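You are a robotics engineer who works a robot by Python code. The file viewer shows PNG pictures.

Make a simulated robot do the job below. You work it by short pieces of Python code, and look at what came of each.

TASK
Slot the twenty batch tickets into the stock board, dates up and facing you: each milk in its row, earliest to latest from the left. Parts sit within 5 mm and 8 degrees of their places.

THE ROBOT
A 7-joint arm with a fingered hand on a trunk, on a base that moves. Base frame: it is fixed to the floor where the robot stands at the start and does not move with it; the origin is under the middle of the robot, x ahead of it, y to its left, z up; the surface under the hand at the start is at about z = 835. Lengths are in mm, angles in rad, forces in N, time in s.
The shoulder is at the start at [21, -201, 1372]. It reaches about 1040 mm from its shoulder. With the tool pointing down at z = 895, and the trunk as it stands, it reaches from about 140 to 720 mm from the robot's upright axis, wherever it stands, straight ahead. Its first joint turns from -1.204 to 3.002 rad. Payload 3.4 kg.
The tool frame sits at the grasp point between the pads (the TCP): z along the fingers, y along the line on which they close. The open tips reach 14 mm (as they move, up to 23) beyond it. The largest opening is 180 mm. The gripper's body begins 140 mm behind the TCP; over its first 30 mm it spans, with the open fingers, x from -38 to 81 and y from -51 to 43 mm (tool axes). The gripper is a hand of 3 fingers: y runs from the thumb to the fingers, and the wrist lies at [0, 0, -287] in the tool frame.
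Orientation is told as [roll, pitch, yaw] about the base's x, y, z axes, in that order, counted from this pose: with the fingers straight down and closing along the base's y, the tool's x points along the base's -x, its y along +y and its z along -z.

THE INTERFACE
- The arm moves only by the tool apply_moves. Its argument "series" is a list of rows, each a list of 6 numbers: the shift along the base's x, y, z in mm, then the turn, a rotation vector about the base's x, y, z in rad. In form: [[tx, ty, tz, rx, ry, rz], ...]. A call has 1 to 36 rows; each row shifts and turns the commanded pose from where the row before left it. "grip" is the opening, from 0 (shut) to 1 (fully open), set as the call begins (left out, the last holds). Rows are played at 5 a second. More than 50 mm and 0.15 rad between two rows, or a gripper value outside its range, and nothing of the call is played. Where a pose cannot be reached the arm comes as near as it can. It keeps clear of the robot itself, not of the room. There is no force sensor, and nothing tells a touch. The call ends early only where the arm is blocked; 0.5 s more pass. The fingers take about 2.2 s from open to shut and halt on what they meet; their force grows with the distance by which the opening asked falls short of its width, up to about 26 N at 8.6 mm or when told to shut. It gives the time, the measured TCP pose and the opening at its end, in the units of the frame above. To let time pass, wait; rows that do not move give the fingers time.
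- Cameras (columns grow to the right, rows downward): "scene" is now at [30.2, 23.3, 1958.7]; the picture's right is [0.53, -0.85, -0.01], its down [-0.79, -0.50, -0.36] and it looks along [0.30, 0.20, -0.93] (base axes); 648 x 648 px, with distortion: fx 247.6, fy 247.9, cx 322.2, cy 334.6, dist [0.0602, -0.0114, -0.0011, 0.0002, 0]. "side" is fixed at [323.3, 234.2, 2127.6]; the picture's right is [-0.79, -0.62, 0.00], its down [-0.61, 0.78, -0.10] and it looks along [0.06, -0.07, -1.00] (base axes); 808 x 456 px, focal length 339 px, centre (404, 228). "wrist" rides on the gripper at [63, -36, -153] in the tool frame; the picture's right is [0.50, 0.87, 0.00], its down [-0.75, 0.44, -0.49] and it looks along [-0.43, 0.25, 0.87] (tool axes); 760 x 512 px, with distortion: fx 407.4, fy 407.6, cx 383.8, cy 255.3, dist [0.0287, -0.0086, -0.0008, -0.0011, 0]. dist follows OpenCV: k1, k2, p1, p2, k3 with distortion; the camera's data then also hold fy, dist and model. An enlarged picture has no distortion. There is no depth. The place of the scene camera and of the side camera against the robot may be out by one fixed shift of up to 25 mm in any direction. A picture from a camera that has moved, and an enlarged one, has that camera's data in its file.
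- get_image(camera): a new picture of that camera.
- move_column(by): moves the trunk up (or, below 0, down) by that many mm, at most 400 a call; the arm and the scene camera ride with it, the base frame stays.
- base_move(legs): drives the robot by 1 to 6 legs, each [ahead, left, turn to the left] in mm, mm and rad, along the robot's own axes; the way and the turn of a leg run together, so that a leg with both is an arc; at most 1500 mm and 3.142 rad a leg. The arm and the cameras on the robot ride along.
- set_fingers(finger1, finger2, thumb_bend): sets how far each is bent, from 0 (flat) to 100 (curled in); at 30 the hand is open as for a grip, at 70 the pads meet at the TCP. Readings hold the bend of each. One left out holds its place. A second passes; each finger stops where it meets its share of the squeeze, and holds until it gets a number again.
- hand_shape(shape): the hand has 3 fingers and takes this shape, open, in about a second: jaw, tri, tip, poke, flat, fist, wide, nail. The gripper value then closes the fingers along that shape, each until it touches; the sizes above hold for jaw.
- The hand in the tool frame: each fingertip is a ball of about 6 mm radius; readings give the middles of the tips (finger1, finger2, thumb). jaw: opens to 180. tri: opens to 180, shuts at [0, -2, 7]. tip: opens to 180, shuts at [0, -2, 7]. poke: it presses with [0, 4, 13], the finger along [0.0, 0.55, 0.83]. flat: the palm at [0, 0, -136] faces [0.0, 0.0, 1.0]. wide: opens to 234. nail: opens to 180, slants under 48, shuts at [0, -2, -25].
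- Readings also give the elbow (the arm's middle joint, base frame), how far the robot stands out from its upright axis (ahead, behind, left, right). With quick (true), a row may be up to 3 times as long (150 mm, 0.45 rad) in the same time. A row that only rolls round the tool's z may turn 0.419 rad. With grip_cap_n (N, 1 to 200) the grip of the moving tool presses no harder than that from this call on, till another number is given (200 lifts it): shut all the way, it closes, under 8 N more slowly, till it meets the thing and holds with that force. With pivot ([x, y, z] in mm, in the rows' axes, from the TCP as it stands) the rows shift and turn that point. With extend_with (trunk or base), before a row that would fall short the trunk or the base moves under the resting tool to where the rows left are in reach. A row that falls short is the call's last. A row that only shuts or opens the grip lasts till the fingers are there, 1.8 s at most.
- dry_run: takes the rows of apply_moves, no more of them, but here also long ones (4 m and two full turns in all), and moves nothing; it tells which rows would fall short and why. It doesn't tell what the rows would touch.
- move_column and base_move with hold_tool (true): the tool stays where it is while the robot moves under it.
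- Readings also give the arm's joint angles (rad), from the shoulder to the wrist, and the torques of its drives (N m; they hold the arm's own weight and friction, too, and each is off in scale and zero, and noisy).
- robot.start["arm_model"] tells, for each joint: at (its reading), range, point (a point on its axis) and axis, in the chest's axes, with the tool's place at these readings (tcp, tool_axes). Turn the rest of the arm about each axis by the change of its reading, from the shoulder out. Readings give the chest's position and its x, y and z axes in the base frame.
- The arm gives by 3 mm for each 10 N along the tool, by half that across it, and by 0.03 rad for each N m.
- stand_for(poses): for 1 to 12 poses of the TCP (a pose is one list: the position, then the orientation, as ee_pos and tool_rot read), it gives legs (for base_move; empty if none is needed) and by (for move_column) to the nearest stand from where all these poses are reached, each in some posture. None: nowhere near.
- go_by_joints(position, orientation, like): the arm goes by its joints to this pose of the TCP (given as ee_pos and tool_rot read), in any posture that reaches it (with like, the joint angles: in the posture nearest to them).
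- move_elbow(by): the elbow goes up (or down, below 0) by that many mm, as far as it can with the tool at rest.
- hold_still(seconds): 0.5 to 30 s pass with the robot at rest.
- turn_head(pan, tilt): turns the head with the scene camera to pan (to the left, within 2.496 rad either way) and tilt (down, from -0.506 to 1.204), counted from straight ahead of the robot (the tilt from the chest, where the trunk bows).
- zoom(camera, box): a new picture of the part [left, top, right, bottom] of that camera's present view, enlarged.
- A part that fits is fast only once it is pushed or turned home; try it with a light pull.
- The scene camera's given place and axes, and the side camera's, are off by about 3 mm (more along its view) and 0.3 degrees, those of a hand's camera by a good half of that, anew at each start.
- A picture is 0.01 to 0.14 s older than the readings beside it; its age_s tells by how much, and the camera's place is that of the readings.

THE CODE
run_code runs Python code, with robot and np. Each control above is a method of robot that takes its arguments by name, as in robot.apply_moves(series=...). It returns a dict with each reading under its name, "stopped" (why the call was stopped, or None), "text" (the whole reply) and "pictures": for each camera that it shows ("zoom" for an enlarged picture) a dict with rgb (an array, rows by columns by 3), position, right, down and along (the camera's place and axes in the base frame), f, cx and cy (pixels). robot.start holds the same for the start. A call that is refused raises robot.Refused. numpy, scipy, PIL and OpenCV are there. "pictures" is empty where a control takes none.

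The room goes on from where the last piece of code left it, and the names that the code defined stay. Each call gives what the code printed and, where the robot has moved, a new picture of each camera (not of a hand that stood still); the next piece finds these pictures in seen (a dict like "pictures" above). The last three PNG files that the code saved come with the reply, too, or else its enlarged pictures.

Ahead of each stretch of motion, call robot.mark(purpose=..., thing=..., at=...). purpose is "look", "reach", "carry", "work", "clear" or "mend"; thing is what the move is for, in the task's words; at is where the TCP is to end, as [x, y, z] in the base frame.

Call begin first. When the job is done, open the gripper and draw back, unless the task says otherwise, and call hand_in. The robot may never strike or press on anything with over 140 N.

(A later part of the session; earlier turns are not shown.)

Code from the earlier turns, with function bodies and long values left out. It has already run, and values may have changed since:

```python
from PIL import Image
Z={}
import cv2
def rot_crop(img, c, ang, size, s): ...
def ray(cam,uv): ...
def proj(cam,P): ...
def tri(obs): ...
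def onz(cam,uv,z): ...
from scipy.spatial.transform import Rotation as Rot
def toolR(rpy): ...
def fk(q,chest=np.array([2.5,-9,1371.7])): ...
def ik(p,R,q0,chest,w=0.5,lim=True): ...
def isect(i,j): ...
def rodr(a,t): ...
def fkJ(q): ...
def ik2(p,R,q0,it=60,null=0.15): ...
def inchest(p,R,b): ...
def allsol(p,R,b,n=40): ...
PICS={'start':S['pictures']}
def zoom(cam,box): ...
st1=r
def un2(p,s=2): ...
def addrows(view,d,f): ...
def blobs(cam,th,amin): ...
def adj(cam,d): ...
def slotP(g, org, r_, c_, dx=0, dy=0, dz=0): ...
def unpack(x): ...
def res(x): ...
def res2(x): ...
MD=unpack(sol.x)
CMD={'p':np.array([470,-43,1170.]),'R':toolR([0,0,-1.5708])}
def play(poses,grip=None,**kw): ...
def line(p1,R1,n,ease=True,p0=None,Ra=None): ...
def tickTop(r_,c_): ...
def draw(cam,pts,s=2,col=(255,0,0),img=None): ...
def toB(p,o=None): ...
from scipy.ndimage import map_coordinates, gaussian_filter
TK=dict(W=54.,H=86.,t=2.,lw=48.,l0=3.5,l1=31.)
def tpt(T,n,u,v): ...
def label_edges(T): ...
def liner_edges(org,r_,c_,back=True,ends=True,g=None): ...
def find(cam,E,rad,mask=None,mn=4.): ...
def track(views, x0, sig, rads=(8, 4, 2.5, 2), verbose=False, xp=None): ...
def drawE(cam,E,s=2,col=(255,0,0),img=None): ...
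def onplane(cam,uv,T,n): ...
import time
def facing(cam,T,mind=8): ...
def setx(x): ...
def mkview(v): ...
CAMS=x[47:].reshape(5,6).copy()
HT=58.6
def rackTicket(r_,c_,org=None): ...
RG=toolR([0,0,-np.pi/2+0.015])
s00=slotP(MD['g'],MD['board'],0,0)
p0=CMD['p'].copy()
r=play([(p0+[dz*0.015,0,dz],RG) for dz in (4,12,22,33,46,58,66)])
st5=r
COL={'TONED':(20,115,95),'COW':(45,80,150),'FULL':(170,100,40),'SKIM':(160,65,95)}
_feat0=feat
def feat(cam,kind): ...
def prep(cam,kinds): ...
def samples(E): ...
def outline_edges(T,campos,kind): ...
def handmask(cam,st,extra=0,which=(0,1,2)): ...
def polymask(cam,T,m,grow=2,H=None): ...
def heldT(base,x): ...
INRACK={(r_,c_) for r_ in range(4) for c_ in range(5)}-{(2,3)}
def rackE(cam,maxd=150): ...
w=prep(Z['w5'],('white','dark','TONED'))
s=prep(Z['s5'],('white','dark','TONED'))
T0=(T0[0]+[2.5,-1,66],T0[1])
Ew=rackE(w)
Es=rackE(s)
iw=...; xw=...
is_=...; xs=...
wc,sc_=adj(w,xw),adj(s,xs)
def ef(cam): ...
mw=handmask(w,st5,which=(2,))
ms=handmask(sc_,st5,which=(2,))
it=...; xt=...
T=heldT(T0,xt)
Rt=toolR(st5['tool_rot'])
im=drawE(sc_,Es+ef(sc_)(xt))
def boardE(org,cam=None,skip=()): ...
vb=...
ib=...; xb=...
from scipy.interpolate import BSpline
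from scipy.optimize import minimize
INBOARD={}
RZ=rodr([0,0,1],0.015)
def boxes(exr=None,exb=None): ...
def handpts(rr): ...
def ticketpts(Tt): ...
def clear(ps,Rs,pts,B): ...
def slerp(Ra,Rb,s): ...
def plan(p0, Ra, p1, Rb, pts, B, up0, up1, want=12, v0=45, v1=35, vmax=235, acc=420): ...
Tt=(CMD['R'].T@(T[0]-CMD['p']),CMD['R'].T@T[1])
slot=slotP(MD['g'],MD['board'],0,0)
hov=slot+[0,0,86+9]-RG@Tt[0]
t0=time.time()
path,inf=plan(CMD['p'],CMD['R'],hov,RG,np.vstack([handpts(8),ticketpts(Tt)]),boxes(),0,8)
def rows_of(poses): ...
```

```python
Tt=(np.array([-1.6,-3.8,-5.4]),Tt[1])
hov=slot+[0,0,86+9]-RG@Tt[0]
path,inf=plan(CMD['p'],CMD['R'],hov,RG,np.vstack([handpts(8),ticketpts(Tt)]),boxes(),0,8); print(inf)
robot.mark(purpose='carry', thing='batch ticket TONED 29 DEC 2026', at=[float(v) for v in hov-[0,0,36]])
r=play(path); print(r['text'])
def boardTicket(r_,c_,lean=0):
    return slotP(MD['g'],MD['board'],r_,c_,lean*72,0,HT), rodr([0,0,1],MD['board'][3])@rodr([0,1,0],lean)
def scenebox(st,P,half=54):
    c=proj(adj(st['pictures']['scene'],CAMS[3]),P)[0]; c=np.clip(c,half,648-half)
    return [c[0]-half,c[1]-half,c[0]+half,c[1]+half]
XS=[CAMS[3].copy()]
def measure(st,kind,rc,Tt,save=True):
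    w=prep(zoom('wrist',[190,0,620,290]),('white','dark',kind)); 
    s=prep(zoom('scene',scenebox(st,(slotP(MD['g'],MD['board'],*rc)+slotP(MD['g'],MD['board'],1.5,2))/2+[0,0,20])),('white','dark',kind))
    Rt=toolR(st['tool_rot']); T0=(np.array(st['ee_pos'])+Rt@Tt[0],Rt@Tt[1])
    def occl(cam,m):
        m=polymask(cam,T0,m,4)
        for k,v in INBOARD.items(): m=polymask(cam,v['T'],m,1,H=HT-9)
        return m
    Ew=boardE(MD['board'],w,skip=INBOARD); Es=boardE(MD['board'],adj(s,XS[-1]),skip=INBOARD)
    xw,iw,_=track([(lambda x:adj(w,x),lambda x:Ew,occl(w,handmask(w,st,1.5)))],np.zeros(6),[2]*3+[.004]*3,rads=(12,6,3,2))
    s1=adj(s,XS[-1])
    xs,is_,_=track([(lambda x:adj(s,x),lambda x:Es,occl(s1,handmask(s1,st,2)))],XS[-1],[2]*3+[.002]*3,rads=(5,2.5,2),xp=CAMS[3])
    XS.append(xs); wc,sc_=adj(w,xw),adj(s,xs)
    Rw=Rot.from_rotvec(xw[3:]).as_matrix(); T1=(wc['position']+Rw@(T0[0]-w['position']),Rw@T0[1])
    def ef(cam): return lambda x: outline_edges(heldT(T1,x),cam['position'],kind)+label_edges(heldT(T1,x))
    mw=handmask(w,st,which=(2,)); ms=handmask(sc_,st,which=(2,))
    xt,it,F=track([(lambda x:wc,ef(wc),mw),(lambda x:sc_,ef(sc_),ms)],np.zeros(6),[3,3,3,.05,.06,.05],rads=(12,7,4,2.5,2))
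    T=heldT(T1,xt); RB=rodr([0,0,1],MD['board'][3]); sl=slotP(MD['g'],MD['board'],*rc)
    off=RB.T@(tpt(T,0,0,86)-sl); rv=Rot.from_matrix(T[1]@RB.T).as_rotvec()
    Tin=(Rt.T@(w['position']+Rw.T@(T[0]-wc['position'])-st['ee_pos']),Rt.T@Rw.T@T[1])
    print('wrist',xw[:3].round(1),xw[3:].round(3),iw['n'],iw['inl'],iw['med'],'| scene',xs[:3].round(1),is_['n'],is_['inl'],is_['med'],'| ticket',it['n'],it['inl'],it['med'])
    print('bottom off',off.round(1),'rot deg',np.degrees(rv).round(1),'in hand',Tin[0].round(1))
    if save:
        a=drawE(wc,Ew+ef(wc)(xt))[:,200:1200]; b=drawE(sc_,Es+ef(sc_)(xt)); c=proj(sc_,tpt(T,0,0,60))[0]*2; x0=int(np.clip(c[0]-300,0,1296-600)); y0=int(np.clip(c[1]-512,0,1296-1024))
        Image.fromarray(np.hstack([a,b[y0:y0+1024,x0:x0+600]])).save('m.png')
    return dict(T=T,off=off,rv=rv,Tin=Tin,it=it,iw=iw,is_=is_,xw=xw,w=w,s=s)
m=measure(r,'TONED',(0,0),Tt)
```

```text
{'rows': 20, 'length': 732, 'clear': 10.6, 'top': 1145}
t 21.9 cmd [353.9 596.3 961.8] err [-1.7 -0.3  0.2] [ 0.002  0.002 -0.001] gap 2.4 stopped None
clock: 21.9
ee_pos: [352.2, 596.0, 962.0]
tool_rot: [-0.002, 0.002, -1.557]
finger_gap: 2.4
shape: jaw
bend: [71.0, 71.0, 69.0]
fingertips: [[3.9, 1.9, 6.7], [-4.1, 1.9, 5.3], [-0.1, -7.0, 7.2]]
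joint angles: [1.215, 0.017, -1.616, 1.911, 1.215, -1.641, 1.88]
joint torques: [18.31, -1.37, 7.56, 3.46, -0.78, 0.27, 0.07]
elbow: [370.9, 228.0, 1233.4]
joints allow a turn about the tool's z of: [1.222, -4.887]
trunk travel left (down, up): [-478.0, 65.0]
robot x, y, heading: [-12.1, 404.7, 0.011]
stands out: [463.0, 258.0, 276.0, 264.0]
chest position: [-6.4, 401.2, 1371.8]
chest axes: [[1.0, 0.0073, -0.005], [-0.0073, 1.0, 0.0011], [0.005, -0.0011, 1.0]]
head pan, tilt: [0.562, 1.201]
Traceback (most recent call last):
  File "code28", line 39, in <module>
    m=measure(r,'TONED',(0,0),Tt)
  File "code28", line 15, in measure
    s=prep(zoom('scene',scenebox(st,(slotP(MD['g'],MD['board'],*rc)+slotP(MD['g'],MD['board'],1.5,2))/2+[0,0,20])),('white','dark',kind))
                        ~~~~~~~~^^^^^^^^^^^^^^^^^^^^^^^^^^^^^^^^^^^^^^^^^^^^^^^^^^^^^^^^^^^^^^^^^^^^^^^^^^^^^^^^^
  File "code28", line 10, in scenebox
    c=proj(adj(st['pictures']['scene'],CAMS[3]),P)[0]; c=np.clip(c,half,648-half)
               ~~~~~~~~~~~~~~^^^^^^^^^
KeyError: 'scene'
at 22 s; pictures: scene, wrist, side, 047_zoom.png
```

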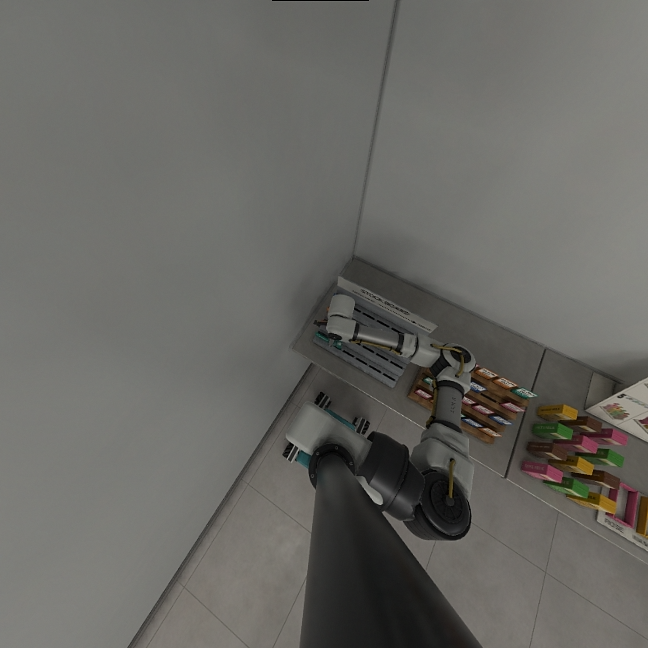

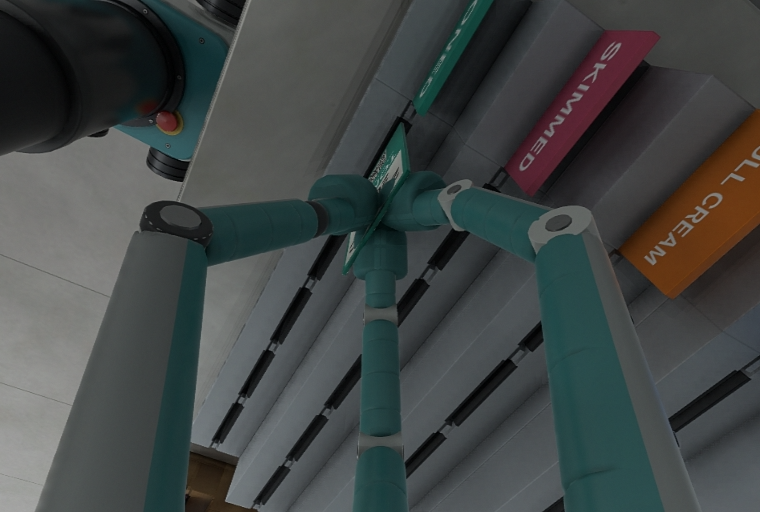

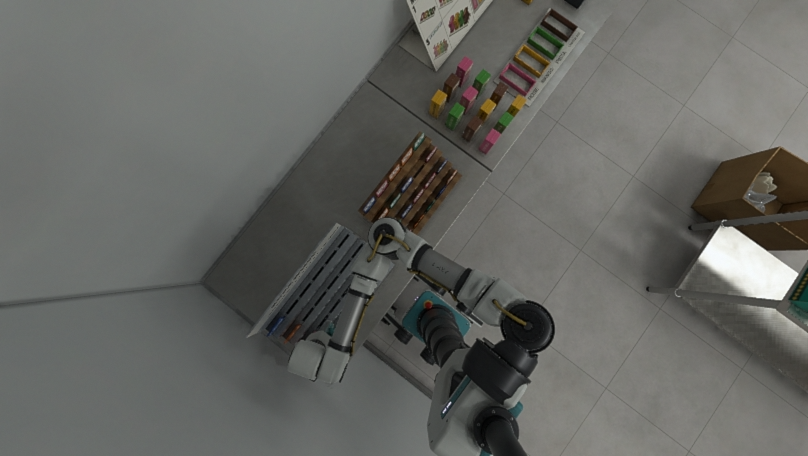

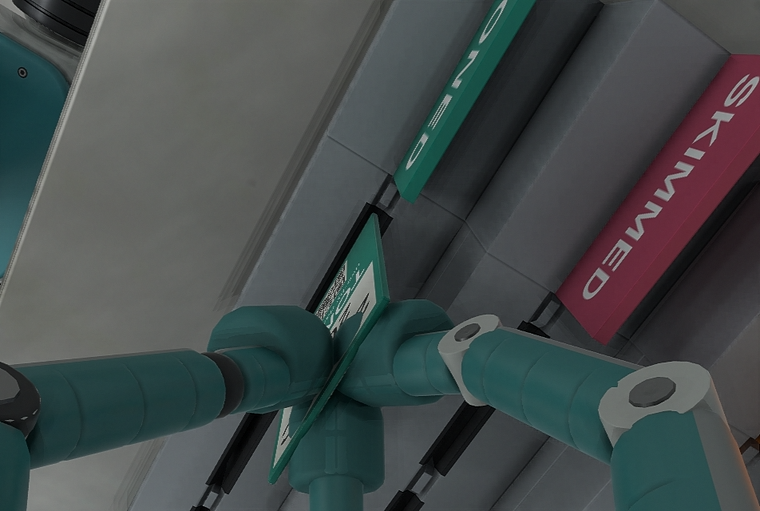

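```python
SC0=PICS['p3']['scene']
def scenebox(P,half=54):
    c=proj(adj(SC0,CAMS[3]),P)[0]; c=np.clip(c,half,648-half)
    return [c[0]-half,c[1]-half,c[0]+half,c[1]+half]
def armmask(cam,st,m):
    Rc=np.array(st['chest axes']).T; ch=np.array(st['chest position']); p,R,J,P=fkJ(np.array(st['joint angles'])); P=P@Rc.T+ch
    a6=Rc@(J[3:,5]/300); w0=P[5]-a6*66 if np.linalg.norm(P[5]-a6*66-P[4])<np.linalg.norm(P[5]+a6*66-P[4]) else P[5]+a6*66
    for a,b,rad in [(P[1],P[3],70),(P[3],P[4],62),(P[4],w0,42),(w0,P[5]+(P[5]-w0)*.5,52)]:
        Q=a+(b-a)*np.linspace(0,1,14)[:,None]; dep=(Q-cam['position'])@cam['along']
        for c,d in zip(proj(cam,Q),dep):
            if d>50 and np.abs(c).max()<2e4: cv2.circle(m,(int(c[0]),int(c[1])),int(cam['f']*rad/d),1,-1)
    return m
def measure(st,kind,rc,Tt,save=True,name='m.png'):
    wa=prep(zoom('wrist',[60,0,760,512]),('dark',)); w=prep(zoom('wrist',[270,85,540,290]),('white','dark',kind))
    sl=slotP(MD['g'],MD['board'],*rc)
    s=prep(zoom('scene',scenebox(0.6*sl+0.4*slotP(MD['g'],MD['board'],1,2)+[0,0,20])),('white','dark',kind))
    Rt=toolR(st['tool_rot']); T0=(np.array(st['ee_pos'])+Rt@Tt[0],Rt@Tt[1])
    def occl(cam,m):
        m=polymask(cam,T0,m,3)
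        for k,v in INBOARD.items(): m=polymask(cam,v['T'],m,1,H=HT-9)
        return m
    Ew=boardE(MD['board'],w,skip=INBOARD); Ea=boardE(MD['board'],wa,skip=INBOARD); Es=boardE(MD['board'],adj(s,XS[-1]),skip=INBOARD)
    va=(lambda x:adj(wa,x),lambda x:Ea,occl(wa,handmask(wa,st,1.5))); vw=(lambda x:adj(w,x),lambda x:Ew,occl(w,handmask(w,st,1.5)))
    sgw=[2]*3+[.004]*3
    xw,iw,_=track([va],np.zeros(6),sgw,rads=(7,4,2)); xw,iw,_=track([va,vw],xw,sgw,rads=(3,2),xp=np.zeros(6))
    s1=adj(s,XS[-1])
    xs,is_,_=track([(lambda x:adj(s,x),lambda x:Es,armmask(s1,st,occl(s1,handmask(s1,st,2))))],XS[-1],[2]*3+[.002]*3,rads=(5,2.5,2),xp=CAMS[3])
    XS.append(xs); wc,sc_=adj(w,xw),adj(s,xs)
    Rw=Rot.from_rotvec(xw[3:]).as_matrix(); T1=(wc['position']+Rw@(T0[0]-w['position']),Rw@T0[1])
    def ef(cam): return lambda x: outline_edges(heldT(T1,x),cam['position'],kind)+label_edges(heldT(T1,x))
    mw=handmask(w,st,which=(2,)); ms=handmask(sc_,st,which=(2,))
    xt,it,F=track([(lambda x:wc,ef(wc),mw),(lambda x:sc_,ef(sc_),ms)],np.zeros(6),[3,3,3,.05,.06,.05],rads=(14,8,4,2.5,2))
    T=heldT(T1,xt); RB=rodr([0,0,1],MD['board'][3])
    off=RB.T@(tpt(T,0,0,86)-sl); rv=Rot.from_matrix(T[1]@RB.T).as_rotvec()
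    Tin=(Rt.T@(w['position']+Rw.T@(T[0]-wc['position'])-st['ee_pos']),Rt.T@Rw.T@T[1])
    print('wrist',xw[:3].round(1),xw[3:].round(3),iw['n'],iw['inl'],iw['med'],'| scene',xs[:3].round(1),is_['n'],is_['inl'],is_['med'],'| ticket',it['n'],it['inl'],it['med'])
    print('bottom off',off.round(1),'rot deg',np.degrees(rv).round(1),'in hand',Tin[0].round(1))
    if save:
        a=drawE(wc,Ew+ef(wc)(xt))[:,300:1100]; b=drawE(sc_,Es+ef(sc_)(xt)); c=proj(sc_,tpt(T,0,0,60))[0]*2; x0=int(np.clip(c[0]-300,0,1296-600)); y0=int(np.clip(c[1]-512,0,1296-1024))
        Image.fromarray(np.hstack([a,b[y0:y0+a.shape[0],x0:x0+600]])).save(name)
    return dict(T=T,off=off,rv=rv,Tin=Tin,it=it,iw=iw,is_=is_,xw=xw,w=w,s=s)
t0=time.time(); m=measure(r,'TONED',(0,0),Tt); print(time.time()-t0)
```

```text
wrist [-1.1 -1.1  1.4] [ 0.    -0.003 -0.   ] [172, 29] 194 0.16 | scene [-11.6  12.6   7.8] [183] 183 0.2 | ticket [58, 41] 97 0.17
bottom off [-1.9  0.9  8.2] rot deg [ 0.7 -0.4  0.1] in hand [-0.4 -4.  -3. ]
6.2451722621917725
at 22 s; pictures: m.png
```

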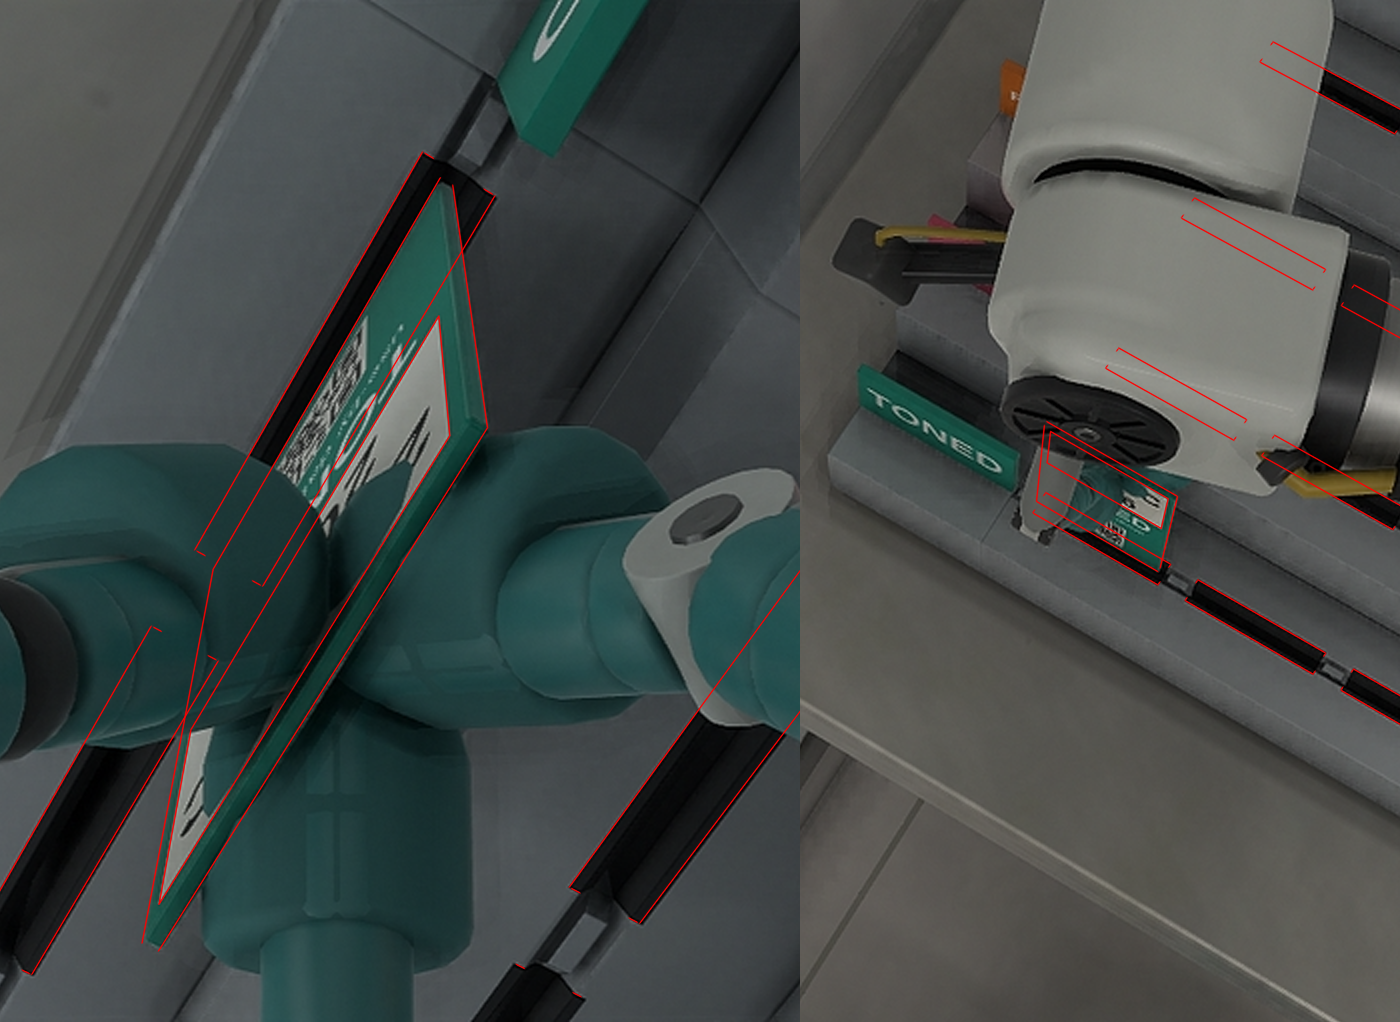

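```python
def insert(m,extra=0.0,gain=1.0):
    RB=rodr([0,0,1],MD['board'][3]); dR=Rot.from_rotvec(-m['rv']).as_matrix(); p0,Ra=CMD['p'].copy(),CMD['R'].copy()
    bot=p0+(tpt(m['T'],0,0,86)-m['T'][0])+Ra@m['Tin'][0]
    p1=bot-RB@np.r_[m['off'][:2]*gain,0]+dR@(p0-bot); R1=dR@Ra
    h=m['off'][2]; D=h+(86-HT)+extra
    zs=[0.2*h,0.55*h,h+1,h+7,h+15,D-4.5,D-.8,D]; fs=[0.7,1,1,1,1,1,1,1]
    return play([(p0+(p1-p0)*f-[0,0,z],slerp(Ra,R1,[f])[0]) for z,f in zip(zs,fs)])
r=insert(m,extra=-0.5); print(r['fingertips'],r['joint torques'])
m2=measure(r,'TONED',(0,0),m['Tin'])
```

```text
t 24.3 cmd [356.4 596.5 926.7] err [0.5 0.2 1. ] [ 0.005 -0.     0.001] gap 2.7 stopped None
[[5.0, 0.5, 6.2], [-4.1, 1.9, 5.3], [0.1, -7.5, 6.7]] [17.86, -2.23, 6.63, 3.54, -0.81, 0.33, 0.1]
wrist [-0.9 -2.4  0.8] [-0.001 -0.002  0.   ] [134, 24] 150 0.24 | scene [-11.3  12.2   7.9] [174] 174 0.2 | ticket [41, 21] 42 0.46
bottom off [  4.1  -7.3 -24.9] rot deg [-5.4 -2.1 -0.7] in hand [ 1.4 -5.1 -4.3]
at 24 s; pictures: scene, wrist, side, m.png
```

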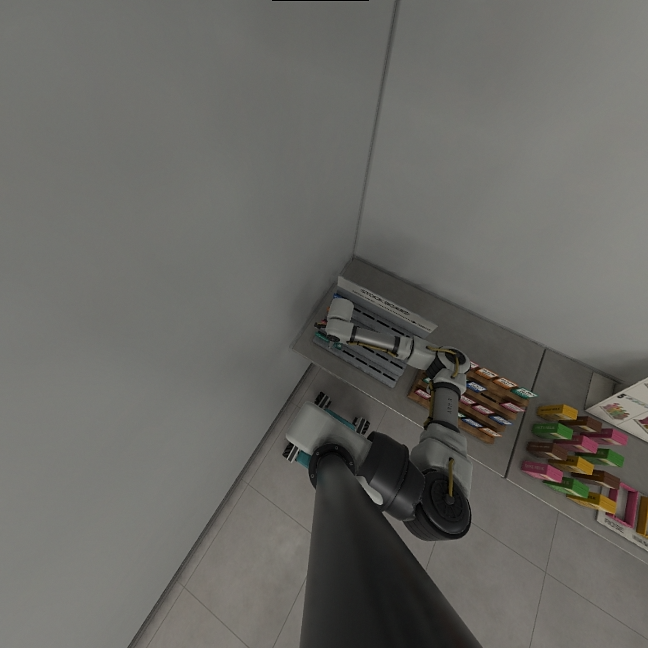

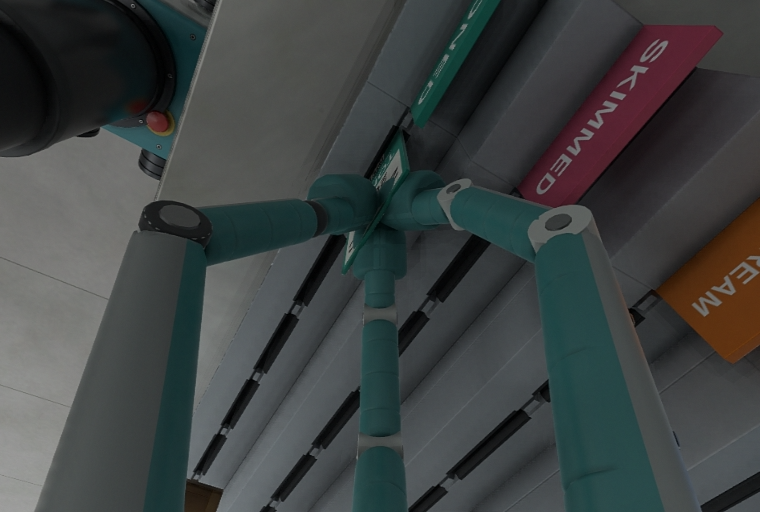

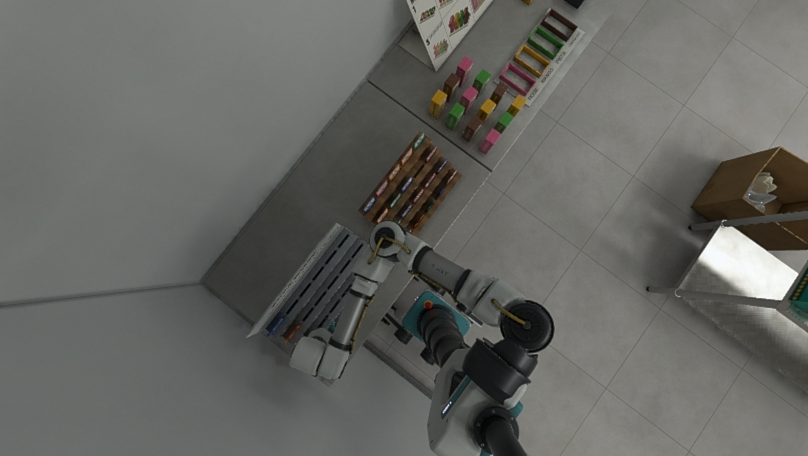

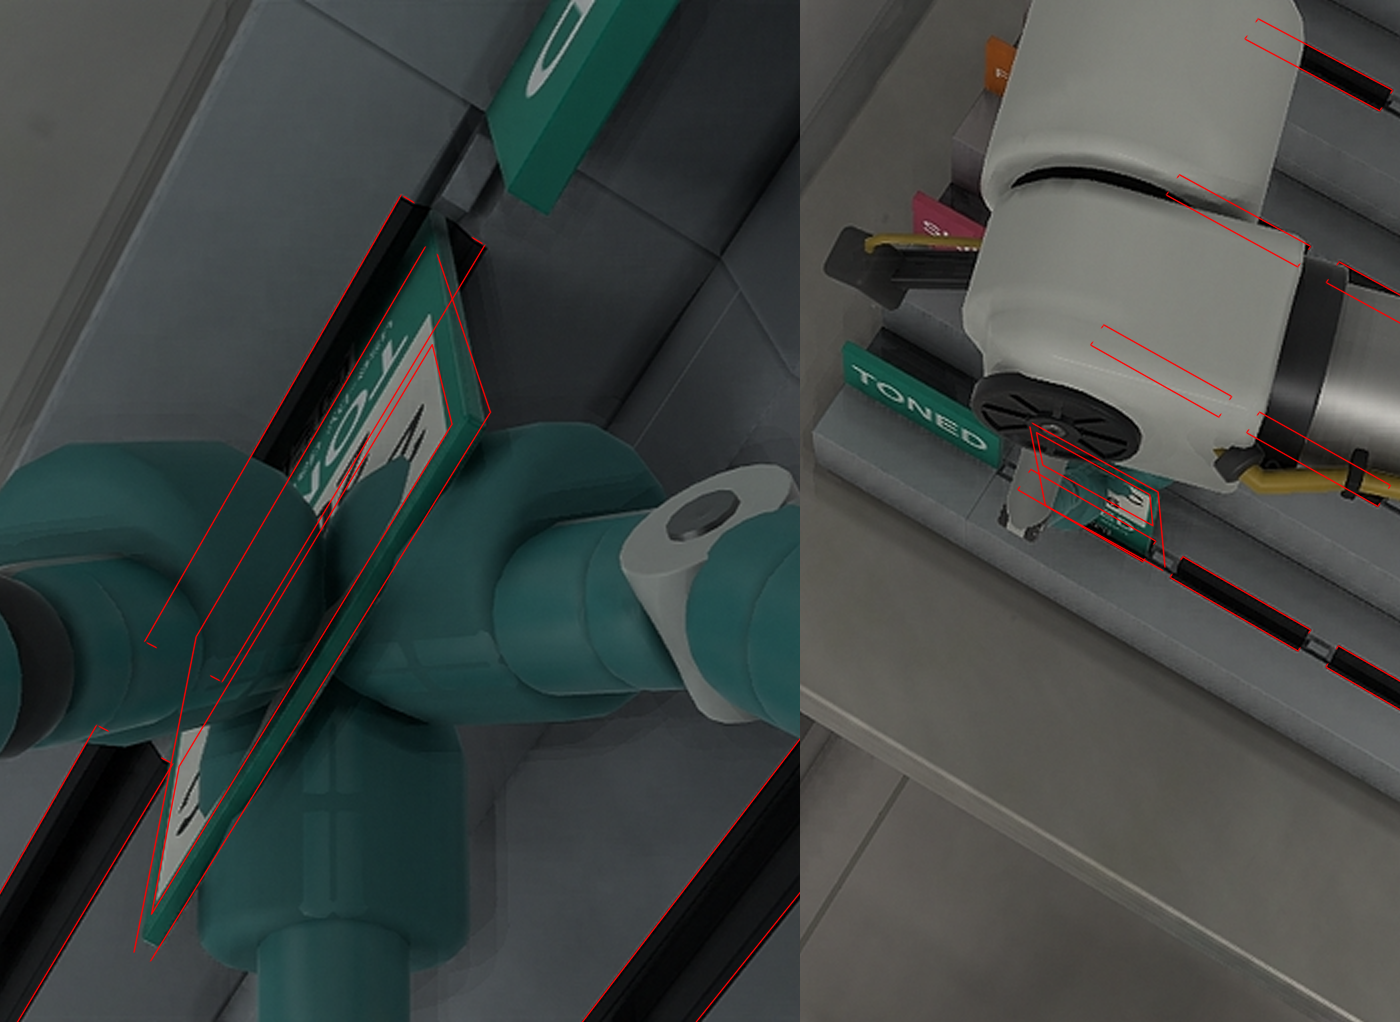

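```python
OPEN=0.15
def seated_edges(T,campos,kind):
    l=T[1].T@(campos-T[0]); h=TK['t']/2; w=27; c=tpt(T,0,0,30)
    fr=-h if l[0]<0 else h; nl=-fr if l[1]>w else fr; nr=-fr if l[1]<-w else fr
    return [(tpt(T,nl,w,0),tpt(T,nl,w,50),c,kind,10),(tpt(T,nr,-w,0),tpt(T,nr,-w,50),c,kind,10),(tpt(T,-fr,w,0),tpt(T,-fr,-w,0),c,kind,14)]+label_edges(T)
def check(st,kind,rc,name='n.png'):
    wa=prep(zoom('wrist',[60,0,760,512]),('dark',)); w=prep(zoom('wrist',[270,85,540,290]),('white','dark',kind)); T0=boardTicket(*rc)
    def occl(cam,m):
        m=polymask(cam,T0,m,2,H=HT-9)
        for k,v in INBOARD.items(): m=polymask(cam,v['T'],m,1,H=HT-9)
        return m
    sk=set(INBOARD)|{rc}; Ew=boardE(MD['board'],w,skip=sk); Ea=boardE(MD['board'],wa,skip=sk)
    va=(lambda x:adj(wa,x),lambda x:Ea,occl(wa,handmask(wa,st,1.5))); vw=(lambda x:adj(w,x),lambda x:Ew,occl(w,handmask(w,st,1.5))); sgw=[2]*3+[.004]*3
    xw,iw,_=track([va],np.zeros(6),sgw,rads=(7,4,2)); xw,iw,_=track([va,vw],xw,sgw,rads=(3,2),xp=np.zeros(6)); wc=adj(w,xw)
    best=None; mk=handmask(w,st,which=(2,))
    for ln in (-.029,0,.029):
        T1=boardTicket(*rc,ln); ef=lambda x: seated_edges(heldT(T1,x),wc['position'],kind)
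        xt,it,F=track([(lambda x:wc,ef,mk)],np.zeros(6),[1.5,1.5,2,.01,.02,.01],rads=(7,4,2))
        if best is None or it['inl']>best[1]['inl']: best=(heldT(T1,xt),it)
    T,it=best; RB=rodr([0,0,1],MD['board'][3]); off=RB.T@(T[0]-T0[0]); rv=Rot.from_matrix(T[1]@RB.T).as_rotvec()
    print('seated: top off',off.round(1),'rot deg',np.degrees(rv).round(1),it['n'],it['inl'],it['med'],'| cam',iw['n'],iw['inl'])
    Image.fromarray(drawE(wc,Ew+seated_edges(T,wc['position'],kind))[:,300:1100]).save(name)
    return dict(T=T,off=off,rv=rv,it=it)
robot.mark(purpose='clear', thing='batch ticket TONED 29 DEC 2026', at=[float(v) for v in CMD['p']])
r=play([(CMD['p'],CMD['R'])],grip=OPEN); print(r['fingertips'])
k=check(r,'TONED',(0,0)); INBOARD[(0,0)]=dict(T=k['T'],kind='TONED')
```

```text
t 25.7 cmd [356.4 596.5 926.7] err [ 0.4  0.  -0.8] [ 0.005 -0.001  0.001] gap 25.7 stopped None
[[16.8, 10.1, 7.2], [-16.7, 10.4, 6.7], [-0.4, -19.7, 7.8]]
seated: top off [-0.2 -0.3  0.2] rot deg [0.4 0.2 0.5] [54] 54 0.18 | cam [146, 28] 165
at 26 s; pictures: scene, wrist, side, n.png
```

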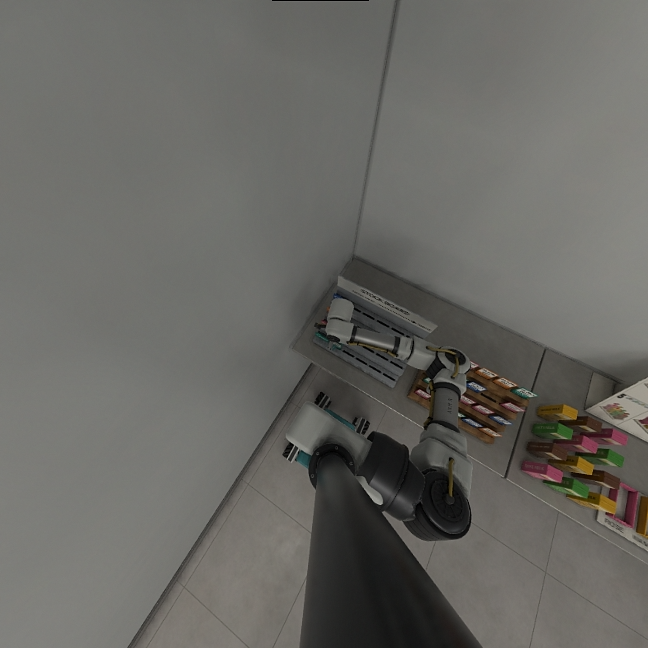

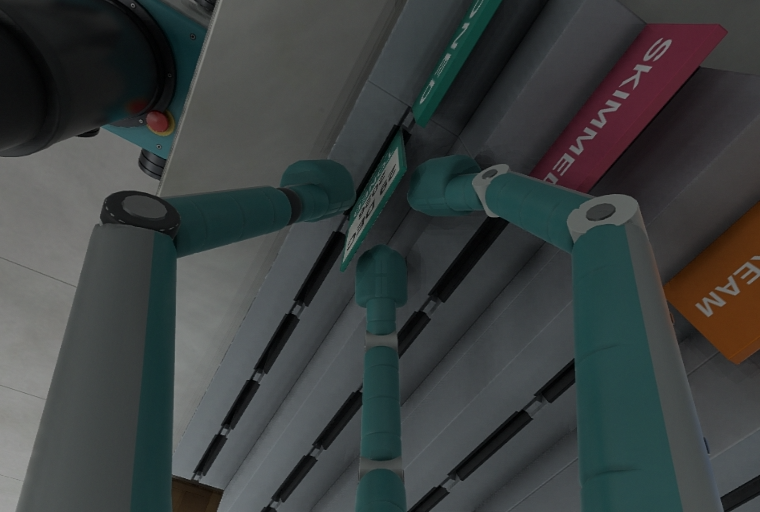

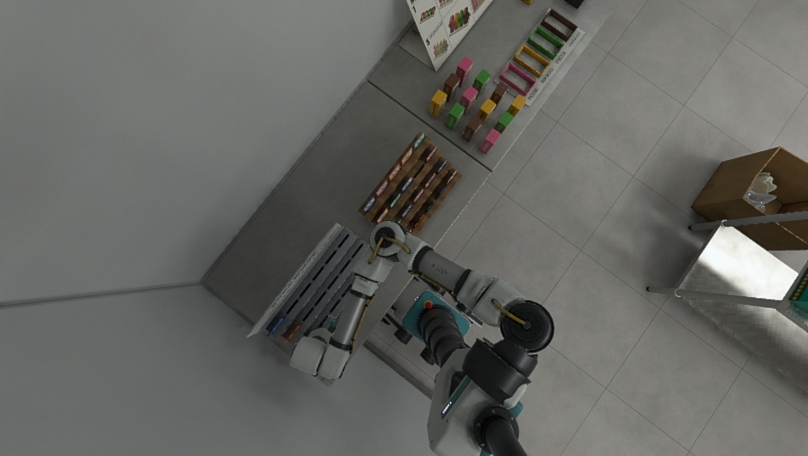

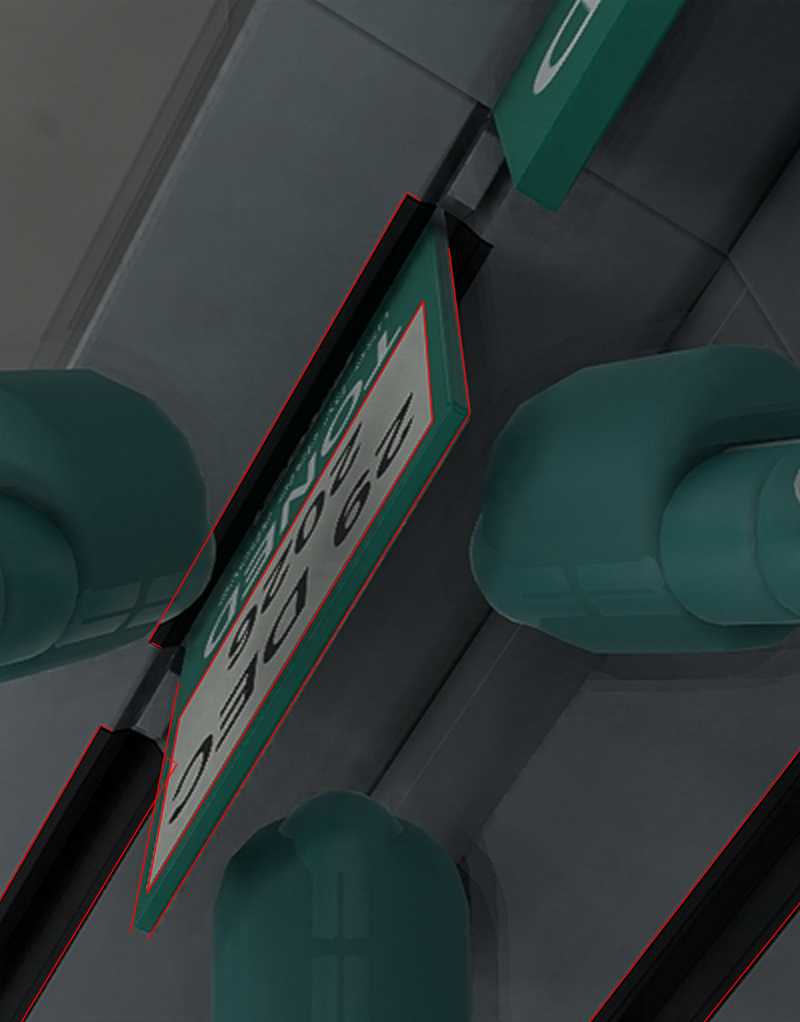

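```python
JOBS={0:('TONED',[((2,3),'29 DEC 2026'),((0,2),'08 JAN 2027'),((3,4),'21 JAN 2027'),((1,0),'02 MAR 2027'),((2,1),'13 MAY 2027')]),
1:('SKIM',[((3,1),'30 DEC 2026'),((1,3),'17 JAN 2027'),((0,0),'05 FEB 2027'),((2,4),'26 FEB 2027'),((1,2),'11 APR 2027')]),
2:('FULL',[((0,4),'24 DEC 2026'),((2,0),'31 DEC 2026'),((3,2),'14 FEB 2027'),((0,1),'09 MAR 2027'),((3,3),'03 APR 2027')]),
3:('COW',[((1,4),'27 DEC 2026'),((3,0),'04 JAN 2027'),((1,1),'19 MAR 2027'),((0,3),'28 MAR 2027'),((2,2),'06 MAY 2027')])}
NAMES={'TONED':'TONED','SKIM':'SKIMMED','FULL':'FULL CREAM','COW':'COW'}
def job(rc):
    kind,l=JOBS[rc[0]]; src,d=l[rc[1]]; return kind,src,'batch ticket %s %s'%(NAMES[kind],d)
fl=lambda p:[round(float(v),1) for v in p]
GOFF=np.array([3.6,1.0,-4.5]); HOFF=np.array([1.2,-0.3,0.])
def go(path,**kw):
    d=robot.dry_run(series=rows_of(path))['text']
    assert d.startswith('every row is in reach'),d
    r=play(path,**kw); assert r['stopped'] is None,r['text']
    assert np.linalg.norm(np.array(r['ee_pos'])-CMD['p'])<6,r['text']
    return r
def rackcheck(st,kind,src):
    wa=prep(zoom('wrist',[130,0,760,460]),('dark','white')); Ea=rackE(wa)
    xw,iw,_=track([(lambda x:adj(wa,x),lambda x:Ea,handmask(wa,st,2))],np.zeros(6),[2]*3+[.004]*3,rads=(7,4,2)); wc=adj(wa,xw)
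    Rw=Rot.from_rotvec(xw[3:]).as_matrix(); T=rackTicket(*src); Rt=toolR(st['tool_rot'])
    Tin=(Rt.T@(wa['position']+Rw.T@(T[0]-wc['position'])-st['ee_pos']),Rt.T@Rw.T@T[1])
    print('at rack: ticket top in tool',Tin[0].round(1),iw['n'],iw['inl'],iw['med'])
    return Tin,wa
def reach(rc,R=None,goff=None,up0=25,up1=25):
    kind,src,name=job(rc); R=RG if R is None else R; gp=rackTicket(*src)[0]+(GOFF if goff is None else goff)
    path,inf=plan(CMD['p'],CMD['R'],gp,R,handpts(20),boxes(),up0,up1); print(name,inf); assert inf['clear']>5
    robot.mark(purpose='reach',thing=name,at=fl(gp))
    return go(path)
def pinch(cap=10):
    r=play([(CMD['p'],CMD['R'])],grip=0,grip_cap_n=cap); print(r['fingertips']); assert 0.8<r['finger_gap']<4.5
    return r
def carry(rc,Tt,R=None,hoff=None,gap=7):
    kind,src,name=job(rc); R=RG if R is None else R; INRACK.discard(src)
    hov=slotP(MD['g'],MD['board'],*rc)+[0,0,gap]-R@tpt(Tt,0,0,86)+(HOFF if hoff is None else hoff)
    path,inf=plan(CMD['p'],CMD['R'],hov,R,np.vstack([handpts(8),ticketpts(Tt)]),boxes(),36,9); print(inf); assert inf['clear']>5
    robot.mark(purpose='carry',thing=name,at=fl(hov-[0,0,gap+27.4]))
    return go(path)
TT0=(np.array([-0.5,-4.0,-4.0]),RG.T@rodr([0,0,1],0.015))
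rc=(0,1); kind,src,name=job(rc)
r=reach(rc); print(r['joint angles'])
Tin,wa=rackcheck(r,kind,src); Image.fromarray(wa['rgb']).save('a.png')
assert abs(Tin[0][0])<4 and abs(Tin[0][1]+4)<3 and abs(Tin[0][2]+4.5)<3
r=pinch(); Tt=(np.array([Tin[0][0],-4.0,Tin[0][2]+0.7]),TT0[1])
r=carry(rc,Tt); print(r['fingertips'],r['joint angles'])
m=measure(r,kind,rc,Tt)
```

```text
batch ticket TONED 08 JAN 2027 {'rows': 20, 'length': 642, 'clear': 15.0, 'top': 1001}
t 30.6 cmd [359.9  40.  926.2] err [-1.1 -0.6  1.4] [-0.     0.007  0.001] gap 25.8 stopped None
[0.789, 1.424, -1.257, 2.328, 1.166, -1.321, 0.93]
at rack: ticket top in tool [ 0.4 -3.  -1.3] [225] 213 0.24
Traceback (most recent call last):
  File "code32", line 42, in <module>
    assert abs(Tin[0][0])<4 and abs(Tin[0][1]+4)<3 and abs(Tin[0][2]+4.5)<3
           ^^^^^^^^^^^^^^^^^^^^^^^^^^^^^^^^^^^^^^^^^^^^^^^^^^^^^^^^^^^^^^^^
AssertionError
at 31 s; pictures: scene, wrist, side, a.png
```

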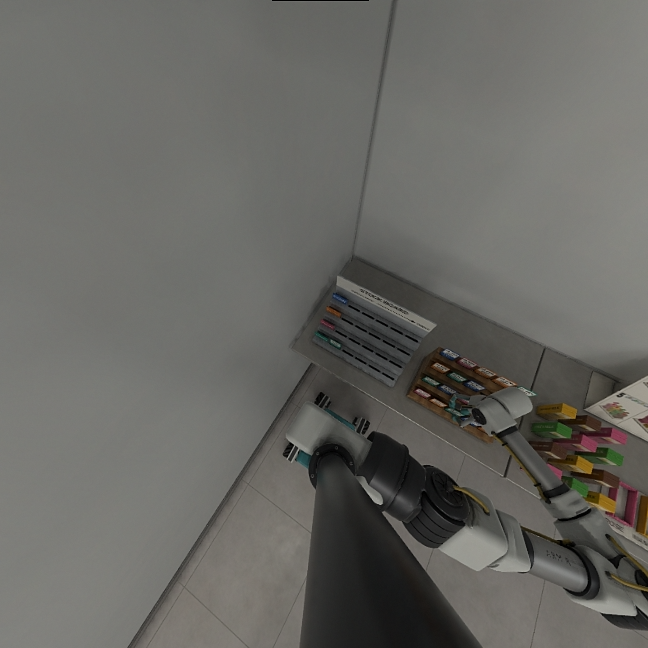

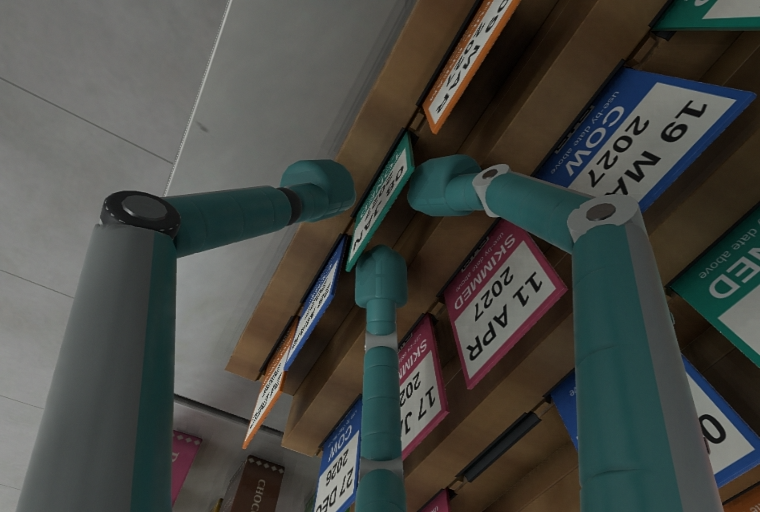

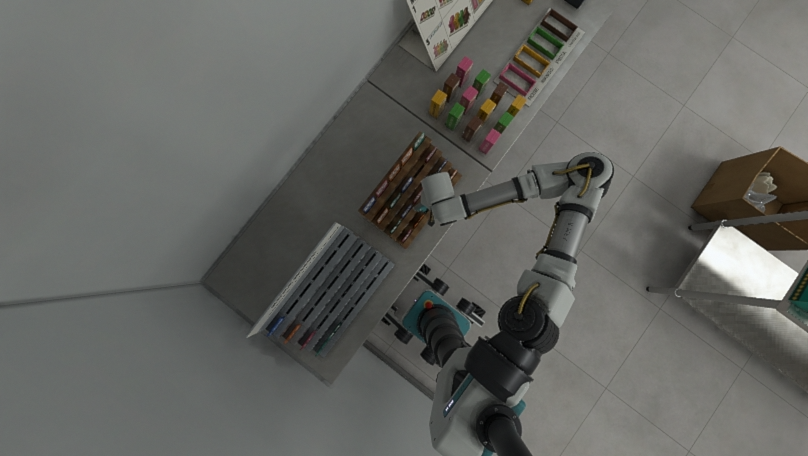

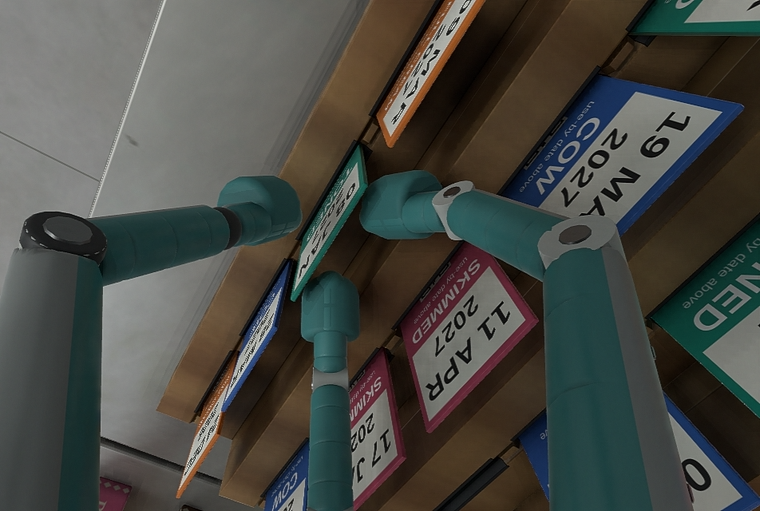

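```python
GOFF=np.array([4.2,1.0,-6.0])
r=pinch(); Tt=(np.array([Tin[0][0],-4.0,Tin[0][2]]),TT0[1])
r=carry(rc,Tt); print(r['fingertips'],r['joint angles'])
m=measure(r,kind,rc,Tt)
```

```text
t 32.0 cmd [359.9  40.  926.2] err [-1.3 -0.6  1.3] [-0.     0.007  0.001] gap 0.0 stopped None
[[4.9, 4.5, 6.3], [-3.7, 5.2, 7.1], [0.4, -5.8, 8.3]]
Traceback (most recent call last):
  File "code33", line 3, in <module>
    r=pinch(); Tt=(np.array([Tin[0][0],-4.0,Tin[0][2]]),TT0[1])
  File "code32", line 30, in pinch
    r=play([(CMD['p'],CMD['R'])],grip=0,grip_cap_n=cap); print(r['fingertips']); assert 0.8<r['finger_gap']<4.5
                                                                                        ^^^^^^^^^^^^^^^^^^^^^^^
AssertionError
at 32 s; pictures: scene, wrist, side
```

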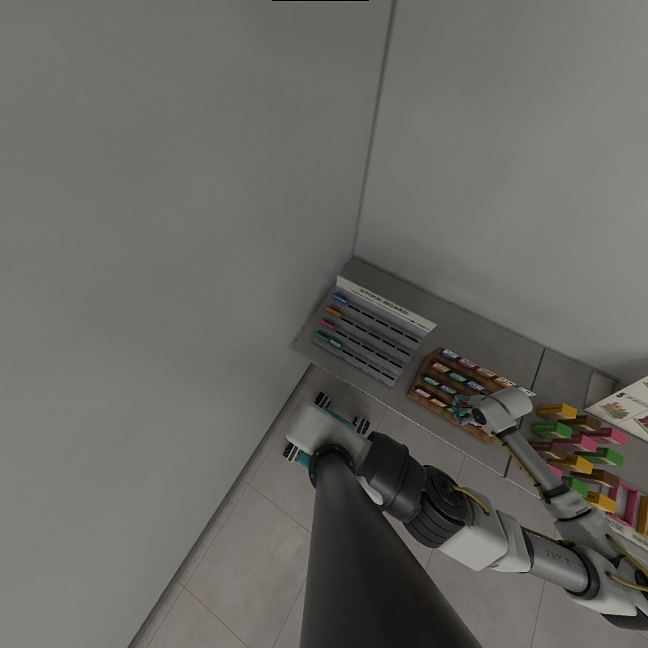

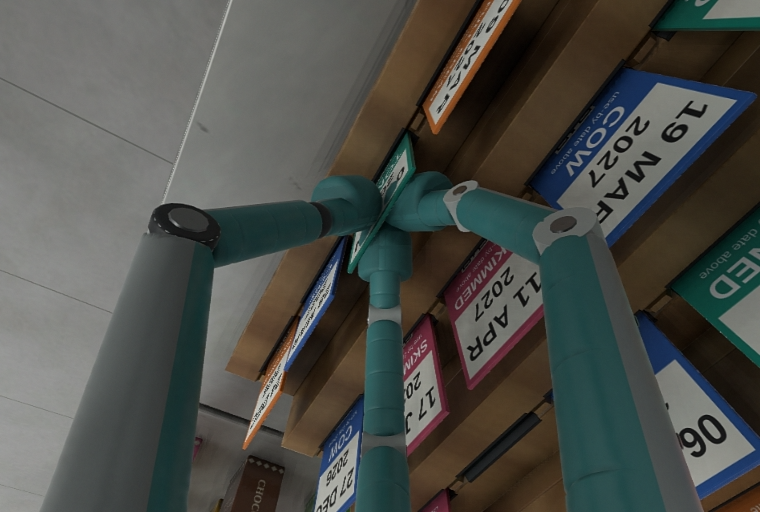

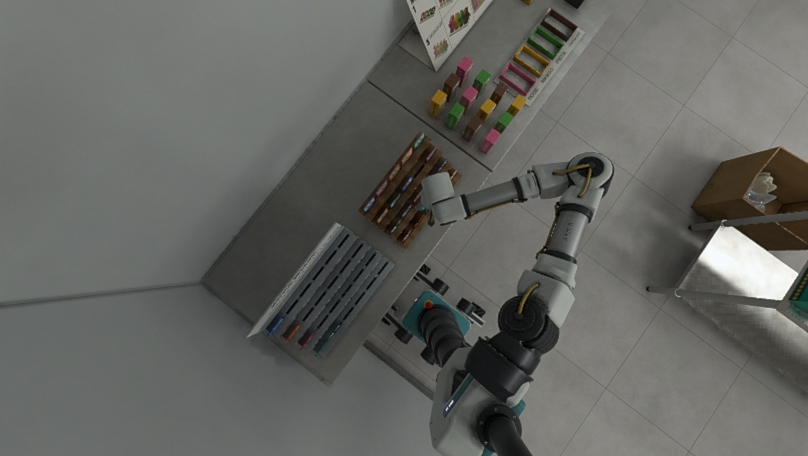

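```python
def pinch(cap=10):
    r=play([(CMD['p'],CMD['R'])],grip=0,grip_cap_n=cap); print(r['fingertips']); assert r['finger_gap']<5
    return r
Tt=(np.array([Tin[0][0],-4.0,Tin[0][2]]),TT0[1])
r=carry(rc,Tt); print(r['fingertips'],r['joint angles'])
m=measure(r,kind,rc,Tt)
```

```text
{'rows': 20, 'length': 652, 'clear': 7.4, 'top': 1077}
Traceback (most recent call last):
  File "code34", line 6, in <module>
    r=carry(rc,Tt); print(r['fingertips'],r['joint angles'])
  File "code32", line 37, in carry
    return go(path)
  File "code32", line 13, in go
    assert d.startswith('every row is in reach'),d
           ~~~~~~~~~~~~^^^^^^^^^^^^^^^^^^^^^^^^^
AssertionError: would fall short: row 10, 11 (row 10: joint 4, 6 at its end (1 is at the shoulder); short by 46.0 mm and 0.0 rad; another posture of the arm reaches the last pose; with extend_with the robot looks for a place from which the rows are in reach)
fingertips at the last pose, as now bent (base frame): [[361.0, 531.0, 957.0], [361.0, 522.0, 957.0], [350.0, 526.0, 956.0]]
at 32 s; pictures: scene, wrist, side
```

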